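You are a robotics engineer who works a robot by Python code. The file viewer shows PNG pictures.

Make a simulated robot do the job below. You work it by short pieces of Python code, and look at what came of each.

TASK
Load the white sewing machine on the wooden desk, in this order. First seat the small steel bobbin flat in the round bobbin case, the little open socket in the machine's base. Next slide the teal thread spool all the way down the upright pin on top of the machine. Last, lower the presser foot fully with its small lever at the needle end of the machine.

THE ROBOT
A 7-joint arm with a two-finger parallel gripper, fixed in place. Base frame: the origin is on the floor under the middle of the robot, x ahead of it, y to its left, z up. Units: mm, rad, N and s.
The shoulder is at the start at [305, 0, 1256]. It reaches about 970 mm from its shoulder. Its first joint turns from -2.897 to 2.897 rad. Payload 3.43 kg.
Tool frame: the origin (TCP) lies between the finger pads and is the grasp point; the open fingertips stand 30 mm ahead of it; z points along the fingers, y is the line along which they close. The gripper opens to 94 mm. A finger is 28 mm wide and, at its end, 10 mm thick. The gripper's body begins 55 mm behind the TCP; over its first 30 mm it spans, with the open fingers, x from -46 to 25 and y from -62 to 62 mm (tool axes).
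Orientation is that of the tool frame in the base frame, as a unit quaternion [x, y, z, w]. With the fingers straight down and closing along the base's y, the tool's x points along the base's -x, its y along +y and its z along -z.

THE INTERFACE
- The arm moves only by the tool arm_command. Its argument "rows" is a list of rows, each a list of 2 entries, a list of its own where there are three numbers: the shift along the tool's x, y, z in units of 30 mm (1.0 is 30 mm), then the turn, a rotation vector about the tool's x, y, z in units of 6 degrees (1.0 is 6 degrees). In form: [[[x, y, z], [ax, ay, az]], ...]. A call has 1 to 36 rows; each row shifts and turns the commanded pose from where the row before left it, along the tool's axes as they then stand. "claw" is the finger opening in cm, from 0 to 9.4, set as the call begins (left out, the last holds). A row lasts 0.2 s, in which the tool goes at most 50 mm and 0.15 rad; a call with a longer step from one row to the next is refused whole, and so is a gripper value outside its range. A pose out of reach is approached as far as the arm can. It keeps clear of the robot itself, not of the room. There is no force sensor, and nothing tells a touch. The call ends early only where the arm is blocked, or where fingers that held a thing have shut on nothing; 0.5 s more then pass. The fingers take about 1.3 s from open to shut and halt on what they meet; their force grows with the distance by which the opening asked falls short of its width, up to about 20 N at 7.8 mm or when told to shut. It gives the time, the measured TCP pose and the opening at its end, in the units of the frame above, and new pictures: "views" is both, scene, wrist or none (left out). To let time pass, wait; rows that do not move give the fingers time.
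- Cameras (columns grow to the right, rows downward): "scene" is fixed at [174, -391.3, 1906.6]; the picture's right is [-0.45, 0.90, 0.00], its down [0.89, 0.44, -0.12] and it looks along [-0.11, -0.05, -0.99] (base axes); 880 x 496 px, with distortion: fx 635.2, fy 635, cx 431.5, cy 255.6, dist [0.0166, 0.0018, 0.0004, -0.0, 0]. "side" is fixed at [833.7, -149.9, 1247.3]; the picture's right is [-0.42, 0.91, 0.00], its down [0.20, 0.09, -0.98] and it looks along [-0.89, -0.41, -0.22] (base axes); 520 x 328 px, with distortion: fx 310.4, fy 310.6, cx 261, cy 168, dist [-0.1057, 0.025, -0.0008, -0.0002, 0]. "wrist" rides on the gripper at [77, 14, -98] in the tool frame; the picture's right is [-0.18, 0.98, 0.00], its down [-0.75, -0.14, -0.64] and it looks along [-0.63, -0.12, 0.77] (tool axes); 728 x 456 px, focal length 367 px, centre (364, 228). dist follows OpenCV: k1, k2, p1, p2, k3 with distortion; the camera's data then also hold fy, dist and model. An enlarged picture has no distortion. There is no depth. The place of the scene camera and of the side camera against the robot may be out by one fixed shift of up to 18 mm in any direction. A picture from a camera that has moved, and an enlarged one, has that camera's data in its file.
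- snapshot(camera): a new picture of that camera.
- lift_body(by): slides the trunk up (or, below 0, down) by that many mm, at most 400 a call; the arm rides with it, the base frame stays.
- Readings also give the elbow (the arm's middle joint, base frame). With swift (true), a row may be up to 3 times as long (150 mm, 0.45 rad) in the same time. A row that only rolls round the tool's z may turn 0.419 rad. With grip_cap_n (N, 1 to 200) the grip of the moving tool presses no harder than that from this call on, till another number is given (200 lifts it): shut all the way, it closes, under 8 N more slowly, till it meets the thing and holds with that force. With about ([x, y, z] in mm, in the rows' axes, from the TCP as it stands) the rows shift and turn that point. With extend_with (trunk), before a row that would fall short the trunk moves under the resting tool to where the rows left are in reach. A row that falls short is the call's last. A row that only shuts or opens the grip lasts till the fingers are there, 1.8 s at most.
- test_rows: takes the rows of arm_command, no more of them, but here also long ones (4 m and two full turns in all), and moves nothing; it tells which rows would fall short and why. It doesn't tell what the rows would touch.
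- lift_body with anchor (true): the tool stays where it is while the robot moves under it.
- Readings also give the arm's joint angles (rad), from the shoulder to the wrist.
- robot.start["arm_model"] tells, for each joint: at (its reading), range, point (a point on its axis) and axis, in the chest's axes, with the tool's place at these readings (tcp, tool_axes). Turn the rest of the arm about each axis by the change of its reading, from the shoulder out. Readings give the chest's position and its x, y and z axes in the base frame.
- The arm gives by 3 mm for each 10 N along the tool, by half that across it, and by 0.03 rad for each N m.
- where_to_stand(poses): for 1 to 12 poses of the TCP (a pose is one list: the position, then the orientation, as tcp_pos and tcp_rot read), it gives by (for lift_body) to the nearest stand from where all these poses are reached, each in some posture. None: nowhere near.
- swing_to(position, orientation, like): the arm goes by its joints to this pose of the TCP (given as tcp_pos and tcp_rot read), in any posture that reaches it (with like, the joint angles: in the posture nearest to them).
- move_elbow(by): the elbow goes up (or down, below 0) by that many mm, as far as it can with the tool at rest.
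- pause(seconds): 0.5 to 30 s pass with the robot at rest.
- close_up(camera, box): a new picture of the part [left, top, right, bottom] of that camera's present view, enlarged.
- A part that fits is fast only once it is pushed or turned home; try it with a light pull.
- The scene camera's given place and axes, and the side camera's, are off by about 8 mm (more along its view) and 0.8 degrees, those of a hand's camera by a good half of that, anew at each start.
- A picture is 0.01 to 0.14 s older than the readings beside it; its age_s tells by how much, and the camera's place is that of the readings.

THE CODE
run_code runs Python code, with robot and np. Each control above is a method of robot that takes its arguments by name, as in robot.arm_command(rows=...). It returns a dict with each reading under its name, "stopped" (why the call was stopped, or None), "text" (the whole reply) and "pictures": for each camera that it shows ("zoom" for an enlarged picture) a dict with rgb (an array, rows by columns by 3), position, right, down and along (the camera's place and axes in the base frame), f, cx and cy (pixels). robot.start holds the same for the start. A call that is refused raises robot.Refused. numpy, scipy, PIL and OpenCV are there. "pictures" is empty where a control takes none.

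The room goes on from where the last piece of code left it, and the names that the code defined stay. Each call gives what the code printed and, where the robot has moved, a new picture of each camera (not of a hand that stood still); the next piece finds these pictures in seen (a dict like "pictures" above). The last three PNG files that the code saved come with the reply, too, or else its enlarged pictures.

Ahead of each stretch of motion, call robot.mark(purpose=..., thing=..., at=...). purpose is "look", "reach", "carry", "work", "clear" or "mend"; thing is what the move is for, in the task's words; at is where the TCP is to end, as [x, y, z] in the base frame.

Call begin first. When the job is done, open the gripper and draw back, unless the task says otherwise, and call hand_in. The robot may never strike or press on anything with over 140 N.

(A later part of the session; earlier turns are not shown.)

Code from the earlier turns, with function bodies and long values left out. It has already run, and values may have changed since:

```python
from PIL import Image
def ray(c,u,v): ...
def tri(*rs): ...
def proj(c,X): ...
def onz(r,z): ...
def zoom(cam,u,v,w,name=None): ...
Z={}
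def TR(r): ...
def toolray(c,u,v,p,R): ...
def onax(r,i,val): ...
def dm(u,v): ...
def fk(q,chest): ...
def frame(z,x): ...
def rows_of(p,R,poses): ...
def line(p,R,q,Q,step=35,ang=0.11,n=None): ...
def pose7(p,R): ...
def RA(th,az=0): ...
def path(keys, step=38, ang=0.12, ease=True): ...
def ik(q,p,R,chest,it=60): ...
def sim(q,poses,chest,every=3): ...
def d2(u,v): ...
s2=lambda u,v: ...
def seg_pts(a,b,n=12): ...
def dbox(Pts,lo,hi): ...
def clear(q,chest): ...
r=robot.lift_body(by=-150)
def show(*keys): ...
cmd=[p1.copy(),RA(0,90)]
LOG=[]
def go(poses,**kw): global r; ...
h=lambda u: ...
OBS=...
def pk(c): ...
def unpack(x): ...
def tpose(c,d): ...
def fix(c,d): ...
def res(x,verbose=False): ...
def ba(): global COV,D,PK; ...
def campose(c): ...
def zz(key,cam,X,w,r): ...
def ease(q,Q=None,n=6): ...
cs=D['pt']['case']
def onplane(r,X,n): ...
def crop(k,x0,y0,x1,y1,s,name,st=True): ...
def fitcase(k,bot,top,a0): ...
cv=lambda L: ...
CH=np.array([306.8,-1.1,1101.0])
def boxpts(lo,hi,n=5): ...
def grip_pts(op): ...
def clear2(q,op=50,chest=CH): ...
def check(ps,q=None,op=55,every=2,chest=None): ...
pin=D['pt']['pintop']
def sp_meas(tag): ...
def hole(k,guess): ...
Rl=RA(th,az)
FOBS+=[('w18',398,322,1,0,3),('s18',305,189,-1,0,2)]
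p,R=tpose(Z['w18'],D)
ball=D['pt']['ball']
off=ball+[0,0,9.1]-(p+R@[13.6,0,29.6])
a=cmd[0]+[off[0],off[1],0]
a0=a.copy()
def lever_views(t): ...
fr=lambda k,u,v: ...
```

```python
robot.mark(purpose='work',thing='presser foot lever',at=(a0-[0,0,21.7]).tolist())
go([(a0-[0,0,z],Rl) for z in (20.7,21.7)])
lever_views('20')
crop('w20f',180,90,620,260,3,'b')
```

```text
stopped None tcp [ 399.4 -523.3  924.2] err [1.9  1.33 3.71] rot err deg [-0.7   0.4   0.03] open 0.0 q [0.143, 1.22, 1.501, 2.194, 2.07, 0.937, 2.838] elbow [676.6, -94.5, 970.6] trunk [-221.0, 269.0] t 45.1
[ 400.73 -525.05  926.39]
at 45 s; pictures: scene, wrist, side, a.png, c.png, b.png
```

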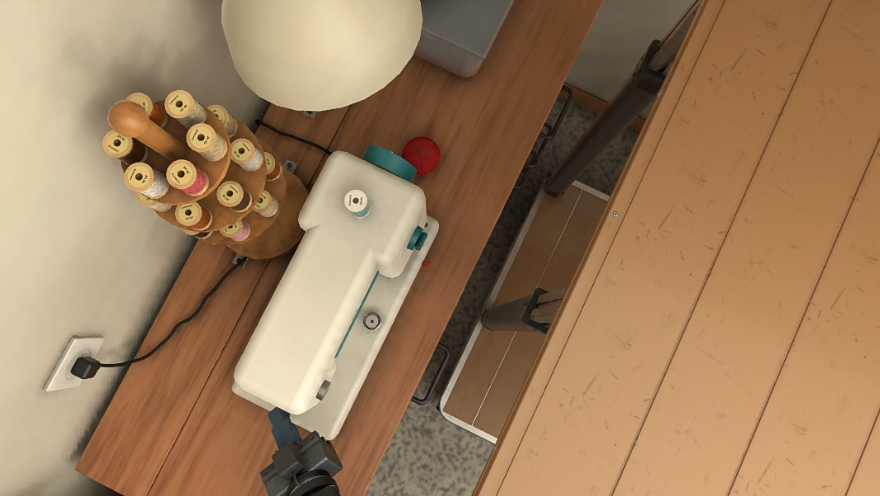

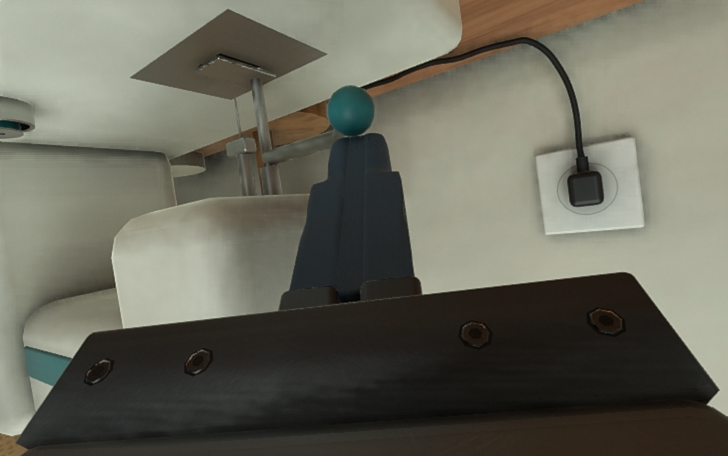

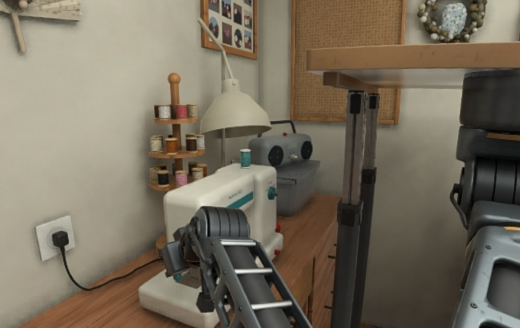

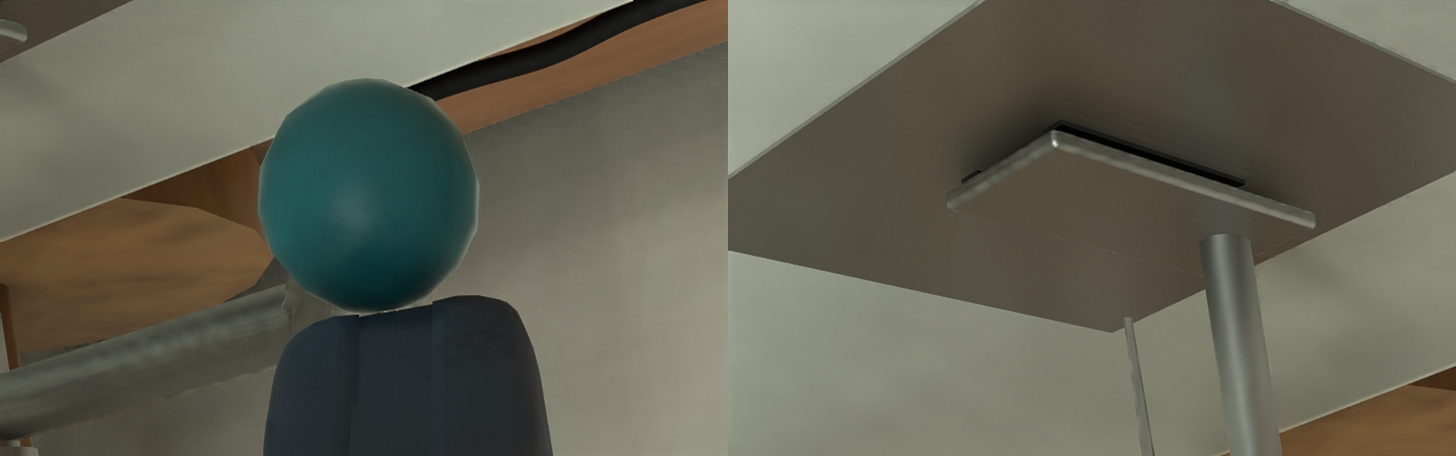

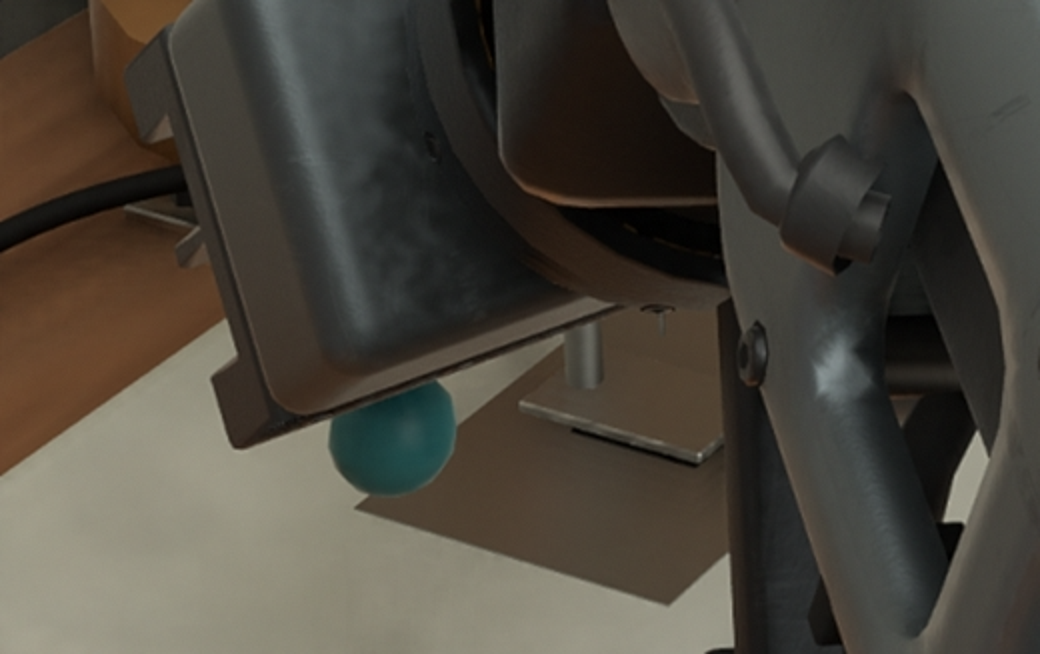

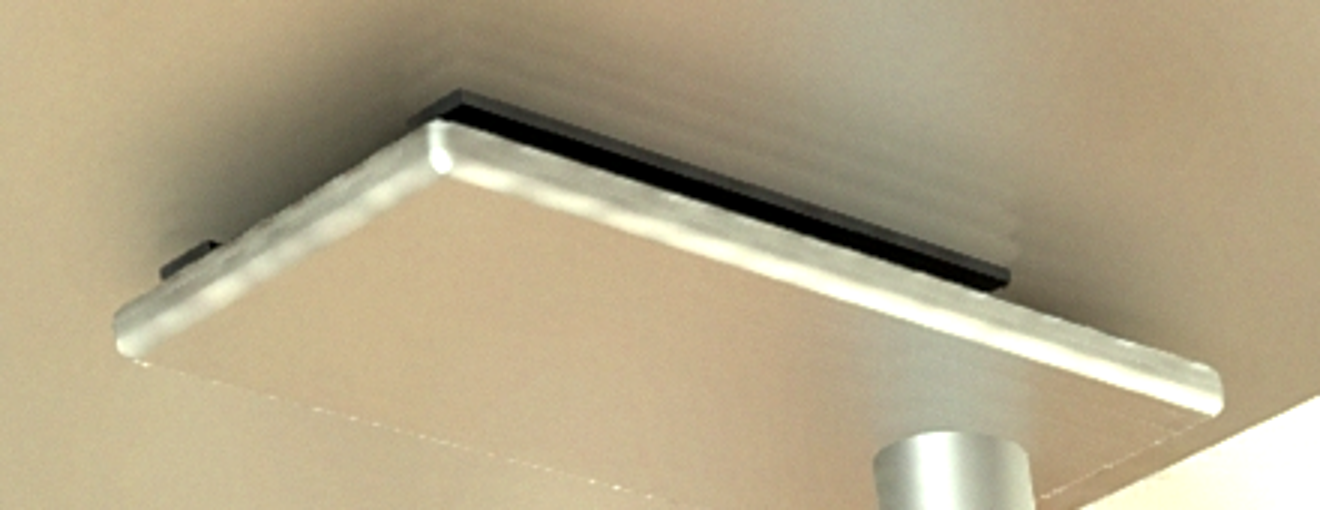

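```python
b1=cmd[0]+[14,12,36];end=np.array([478,-465,1030.])
psa=[(cmd[0]+[0,0,8],Rl),(cmd[0]+[4,3,21],Rl),(b1,Rl)]
psb=path([[*b1,52,-27],[*end,40,-12]],step=22)
q=check(psa,op=0,every=1)
for i,pp in enumerate(psb): q=check([pp],q,op=min(94,15*(i+2)))
t=robot.test_rows(rows=rows_of(*cmd,psa+psb))['text'];print(t)
if t.startswith('every'):
    robot.mark(purpose='clear',thing='presser foot lever',at=end.tolist())
    go(psa)
    zz('w21f','wrist',[315,-548,848],160,r);show('w21f')
```

```text
0 [ 398. -525.  928.] [0.15 1.23 1.49 2.2  2.06 0.95 2.83] 0.0 [676. -97. 973.] [(7, 'hand', 'arm'), (60, 'wrist', 'arm')]
1 [ 402. -522.  941.] [0.15 1.26 1.47 2.2  2.03 0.96 2.83] 0.0 [680. -95. 982.] [(11, 'hand', 'arm'), (65, 'wrist', 'arm')]
2 [ 412. -513.  956.] [0.12 1.28 1.44 2.22 1.97 0.97 2.84] 0.0 [685. -85. 992.] [(21, 'hand', 'arm'), (79, 'wrist', 'arm')]
0 [ 418. -508.  964.] [0.11 1.3  1.43 2.23 1.96 1.   2.81] 0.0 [ 688.  -82. 1001.] [(14, 'hand', 'arm'), (84, 'wrist', 'arm')]
0 [ 431. -498.  979.] [0.1  1.35 1.39 2.25 1.94 1.05 2.75] 0.0 [ 694.  -77. 1020.] [(22, 'hand', 'arm'), (97, 'wrist', 'arm')]
0 [ 445. -489.  993.] [0.08 1.39 1.36 2.25 1.9  1.11 2.7 ] 0.0 [ 699.  -71. 1039.] [(29, 'hand', 'arm'), (111, 'wrist', 'arm')]
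0 [ 458. -479. 1008.] [0.07 1.44 1.33 2.26 1.86 1.16 2.66] 0.0 [ 702.  -65. 1059.] [(36, 'hand', 'arm'), (127, 'wrist', 'arm')]
0 [ 471. -470. 1023.] [0.05 1.48 1.29 2.25 1.81 1.21 2.62] 0.0 [ 705.  -58. 1078.] [(44, 'hand', 'arm'), (143, 'wrist', 'arm')]
0 [ 478. -465. 1030.] [0.04 1.5  1.28 2.25 1.78 1.23 2.61] 0.0 [ 706.  -55. 1087.] [(50, 'hand', 'arm'), (152, 'wrist', 'arm')]
every row is in reach
stopped None tcp [ 411.7 -512.3  956.7] err [0.2  0.33 0.21] rot err deg [ 0.08  0.22 -0.16] open 0.0 q [0.115, 1.283, 1.447, 2.22, 1.974, 0.962, 2.841] elbow [685.5, -84.0, 993.6] trunk [-221.0, 269.0] t 46.1
at 46 s; pictures: scene, wrist, side, a.png
```

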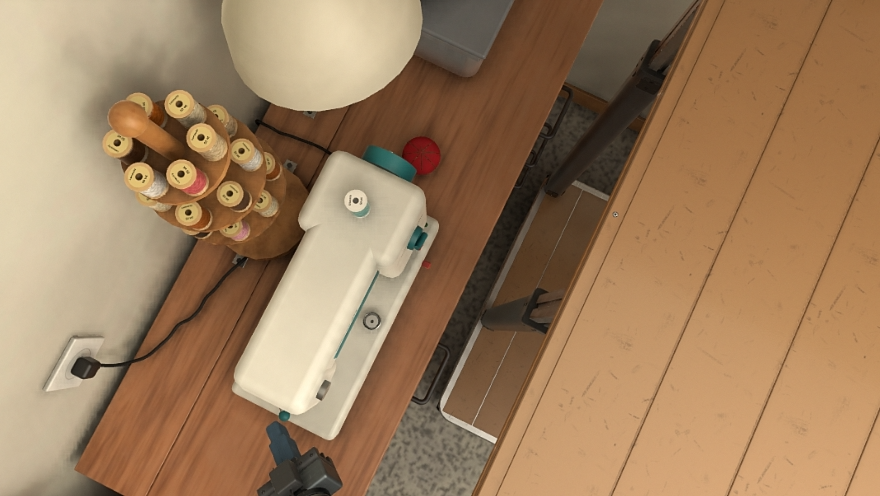

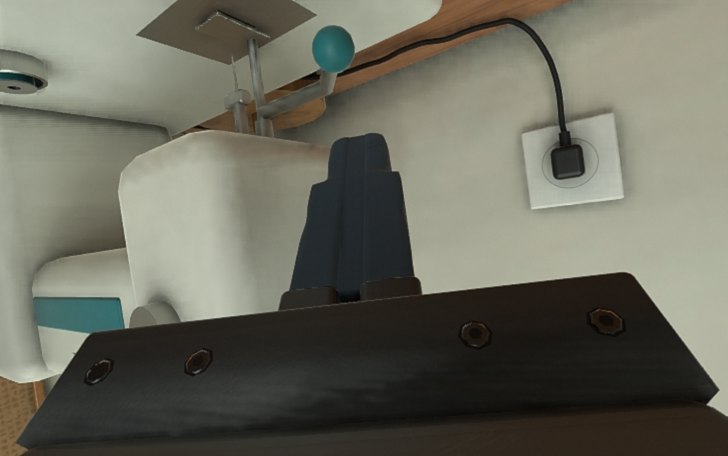

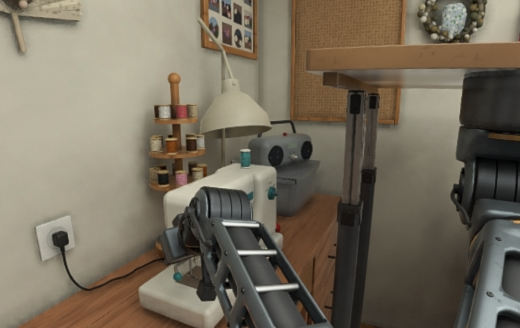

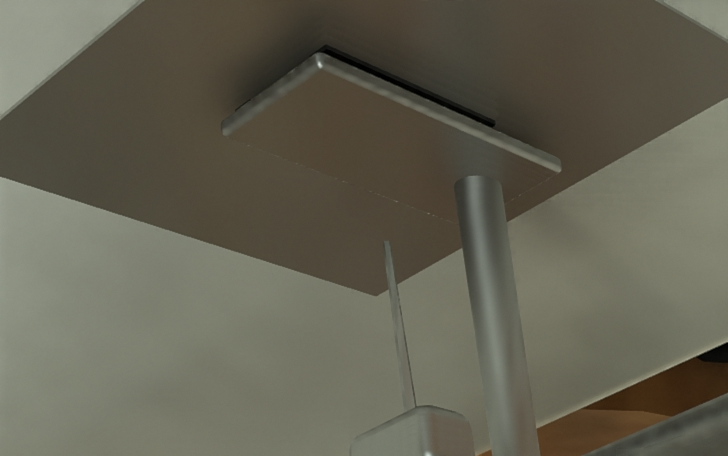

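```python
go(psb,claw=9.4)
zz('w22','wrist',[300,-530,860],300,r)
zz('s22a','scene',pin,100,r);zz('s22b','scene',cs,100,r)
zz('d22a','side',pin-[0,0,20],60,r);zz('d22b','side',ball+[-35,0,-25],70,r)
zz('w22b','wrist',cs,122,r)
Image.fromarray(np.hstack([Z['w22']['rgb'],Z['w22b']['rgb']])).save('a.png')
Image.fromarray(np.hstack([Z['s22a']['rgb'],Z['s22b']['rgb']])).save('b.png')
Image.fromarray(np.hstack([Z['d22a']['rgb'],Z['d22b']['rgb']])).resize((2080,654),Image.BICUBIC).resize((1560,490)).save('c.png')
```

```text
stopped None tcp [ 481.2 -464.7 1030.3] err [3.2 0.3 0.3] rot err deg [-0.05  0.42 -0.16] open 93.6 q [0.037, 1.503, 1.281, 2.25, 1.777, 1.222, 2.616] elbow [707.3, -55.3, 1088.6] trunk [-221.0, 269.0] t 47.8
at 48 s; pictures: scene, wrist, side, a.png, b.png, c.png
```

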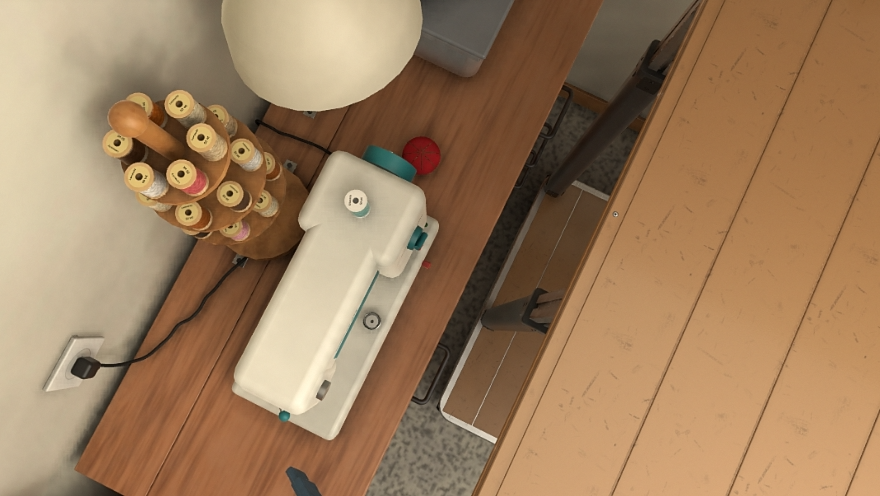

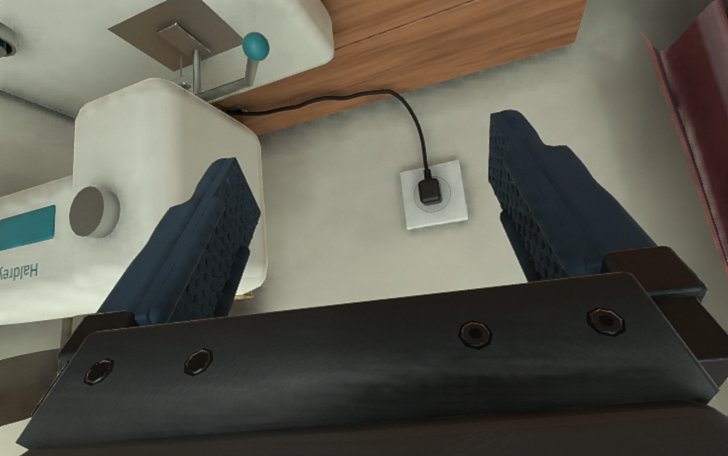

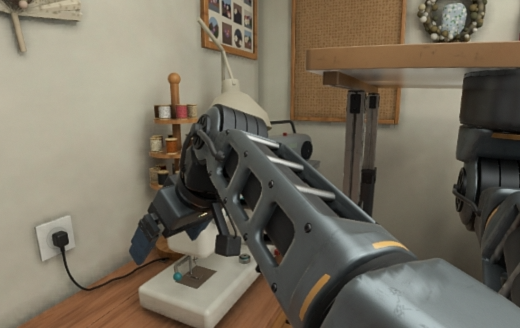

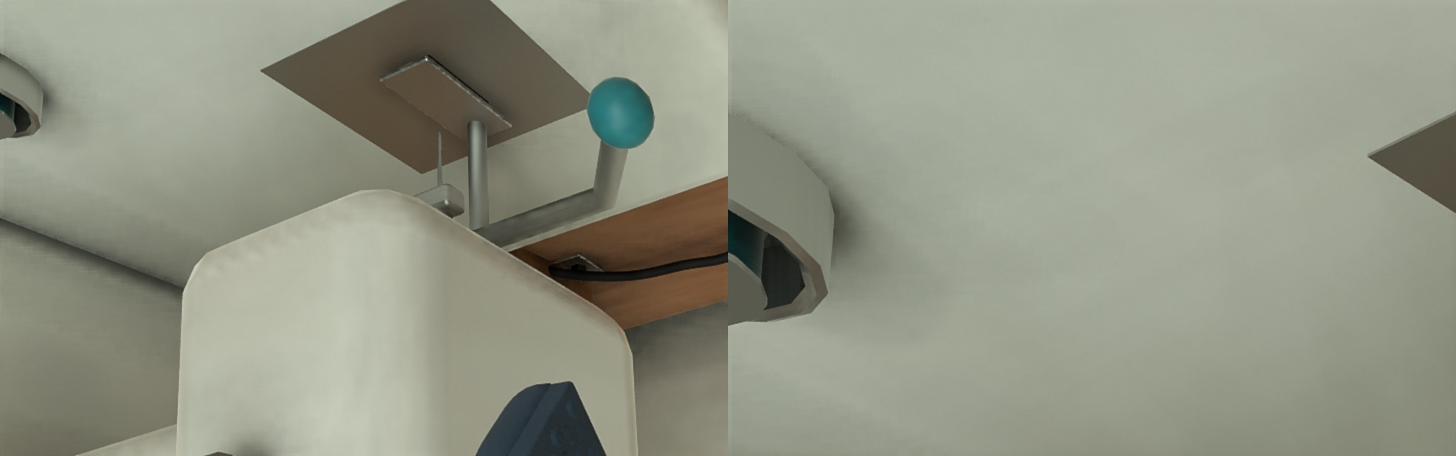

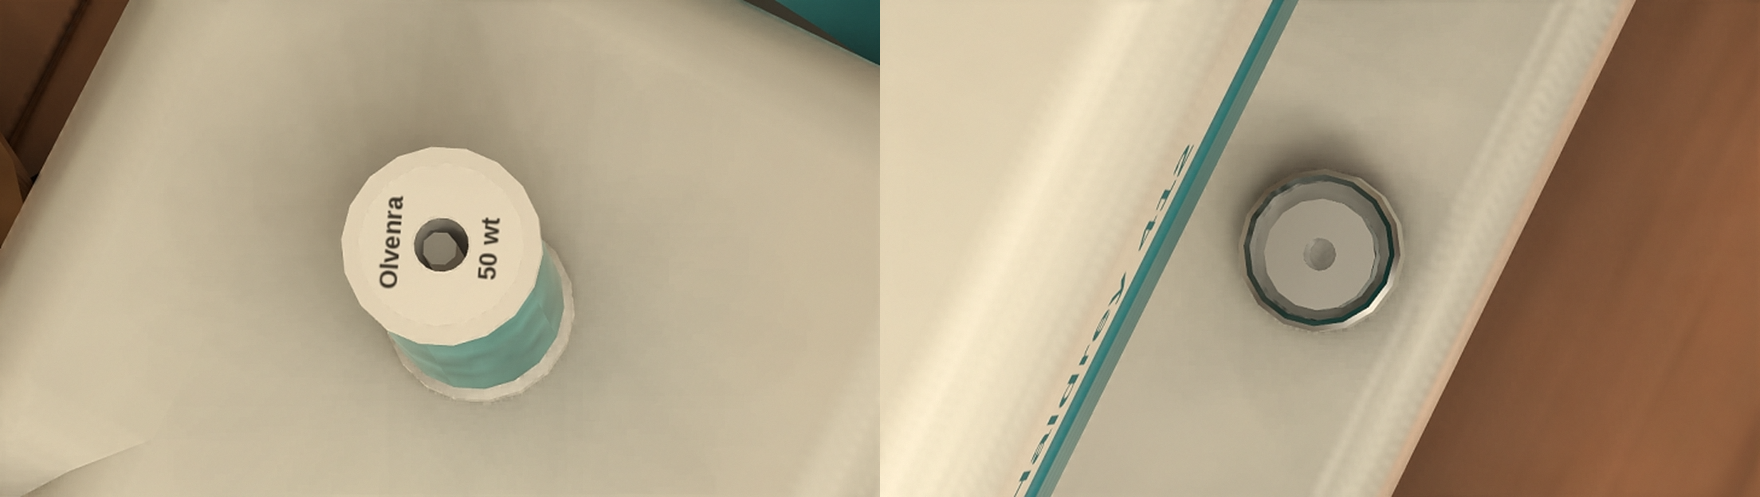

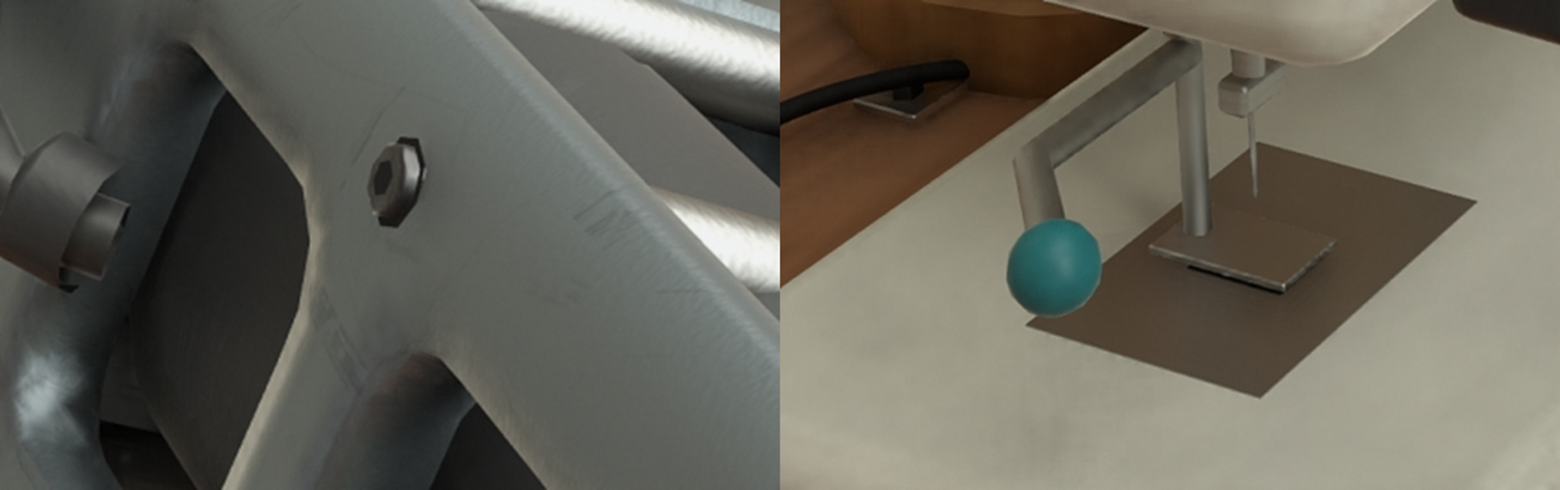

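```python
print('ball',onax(fr('d22b',(1054-780)/1.5,268/1.5),0,ball[0]),'foot',onax(fr('d22b',(1284-780)/1.5,288/1.5),0,324.1))
```

```text
ball [ 392.63 -538.32  885.77] foot [ 324.1  -537.37  841.95]
at 48 s; pictures: none, as the robot has not moved
```

Request:
hand_in()

```text
Handed in.
```

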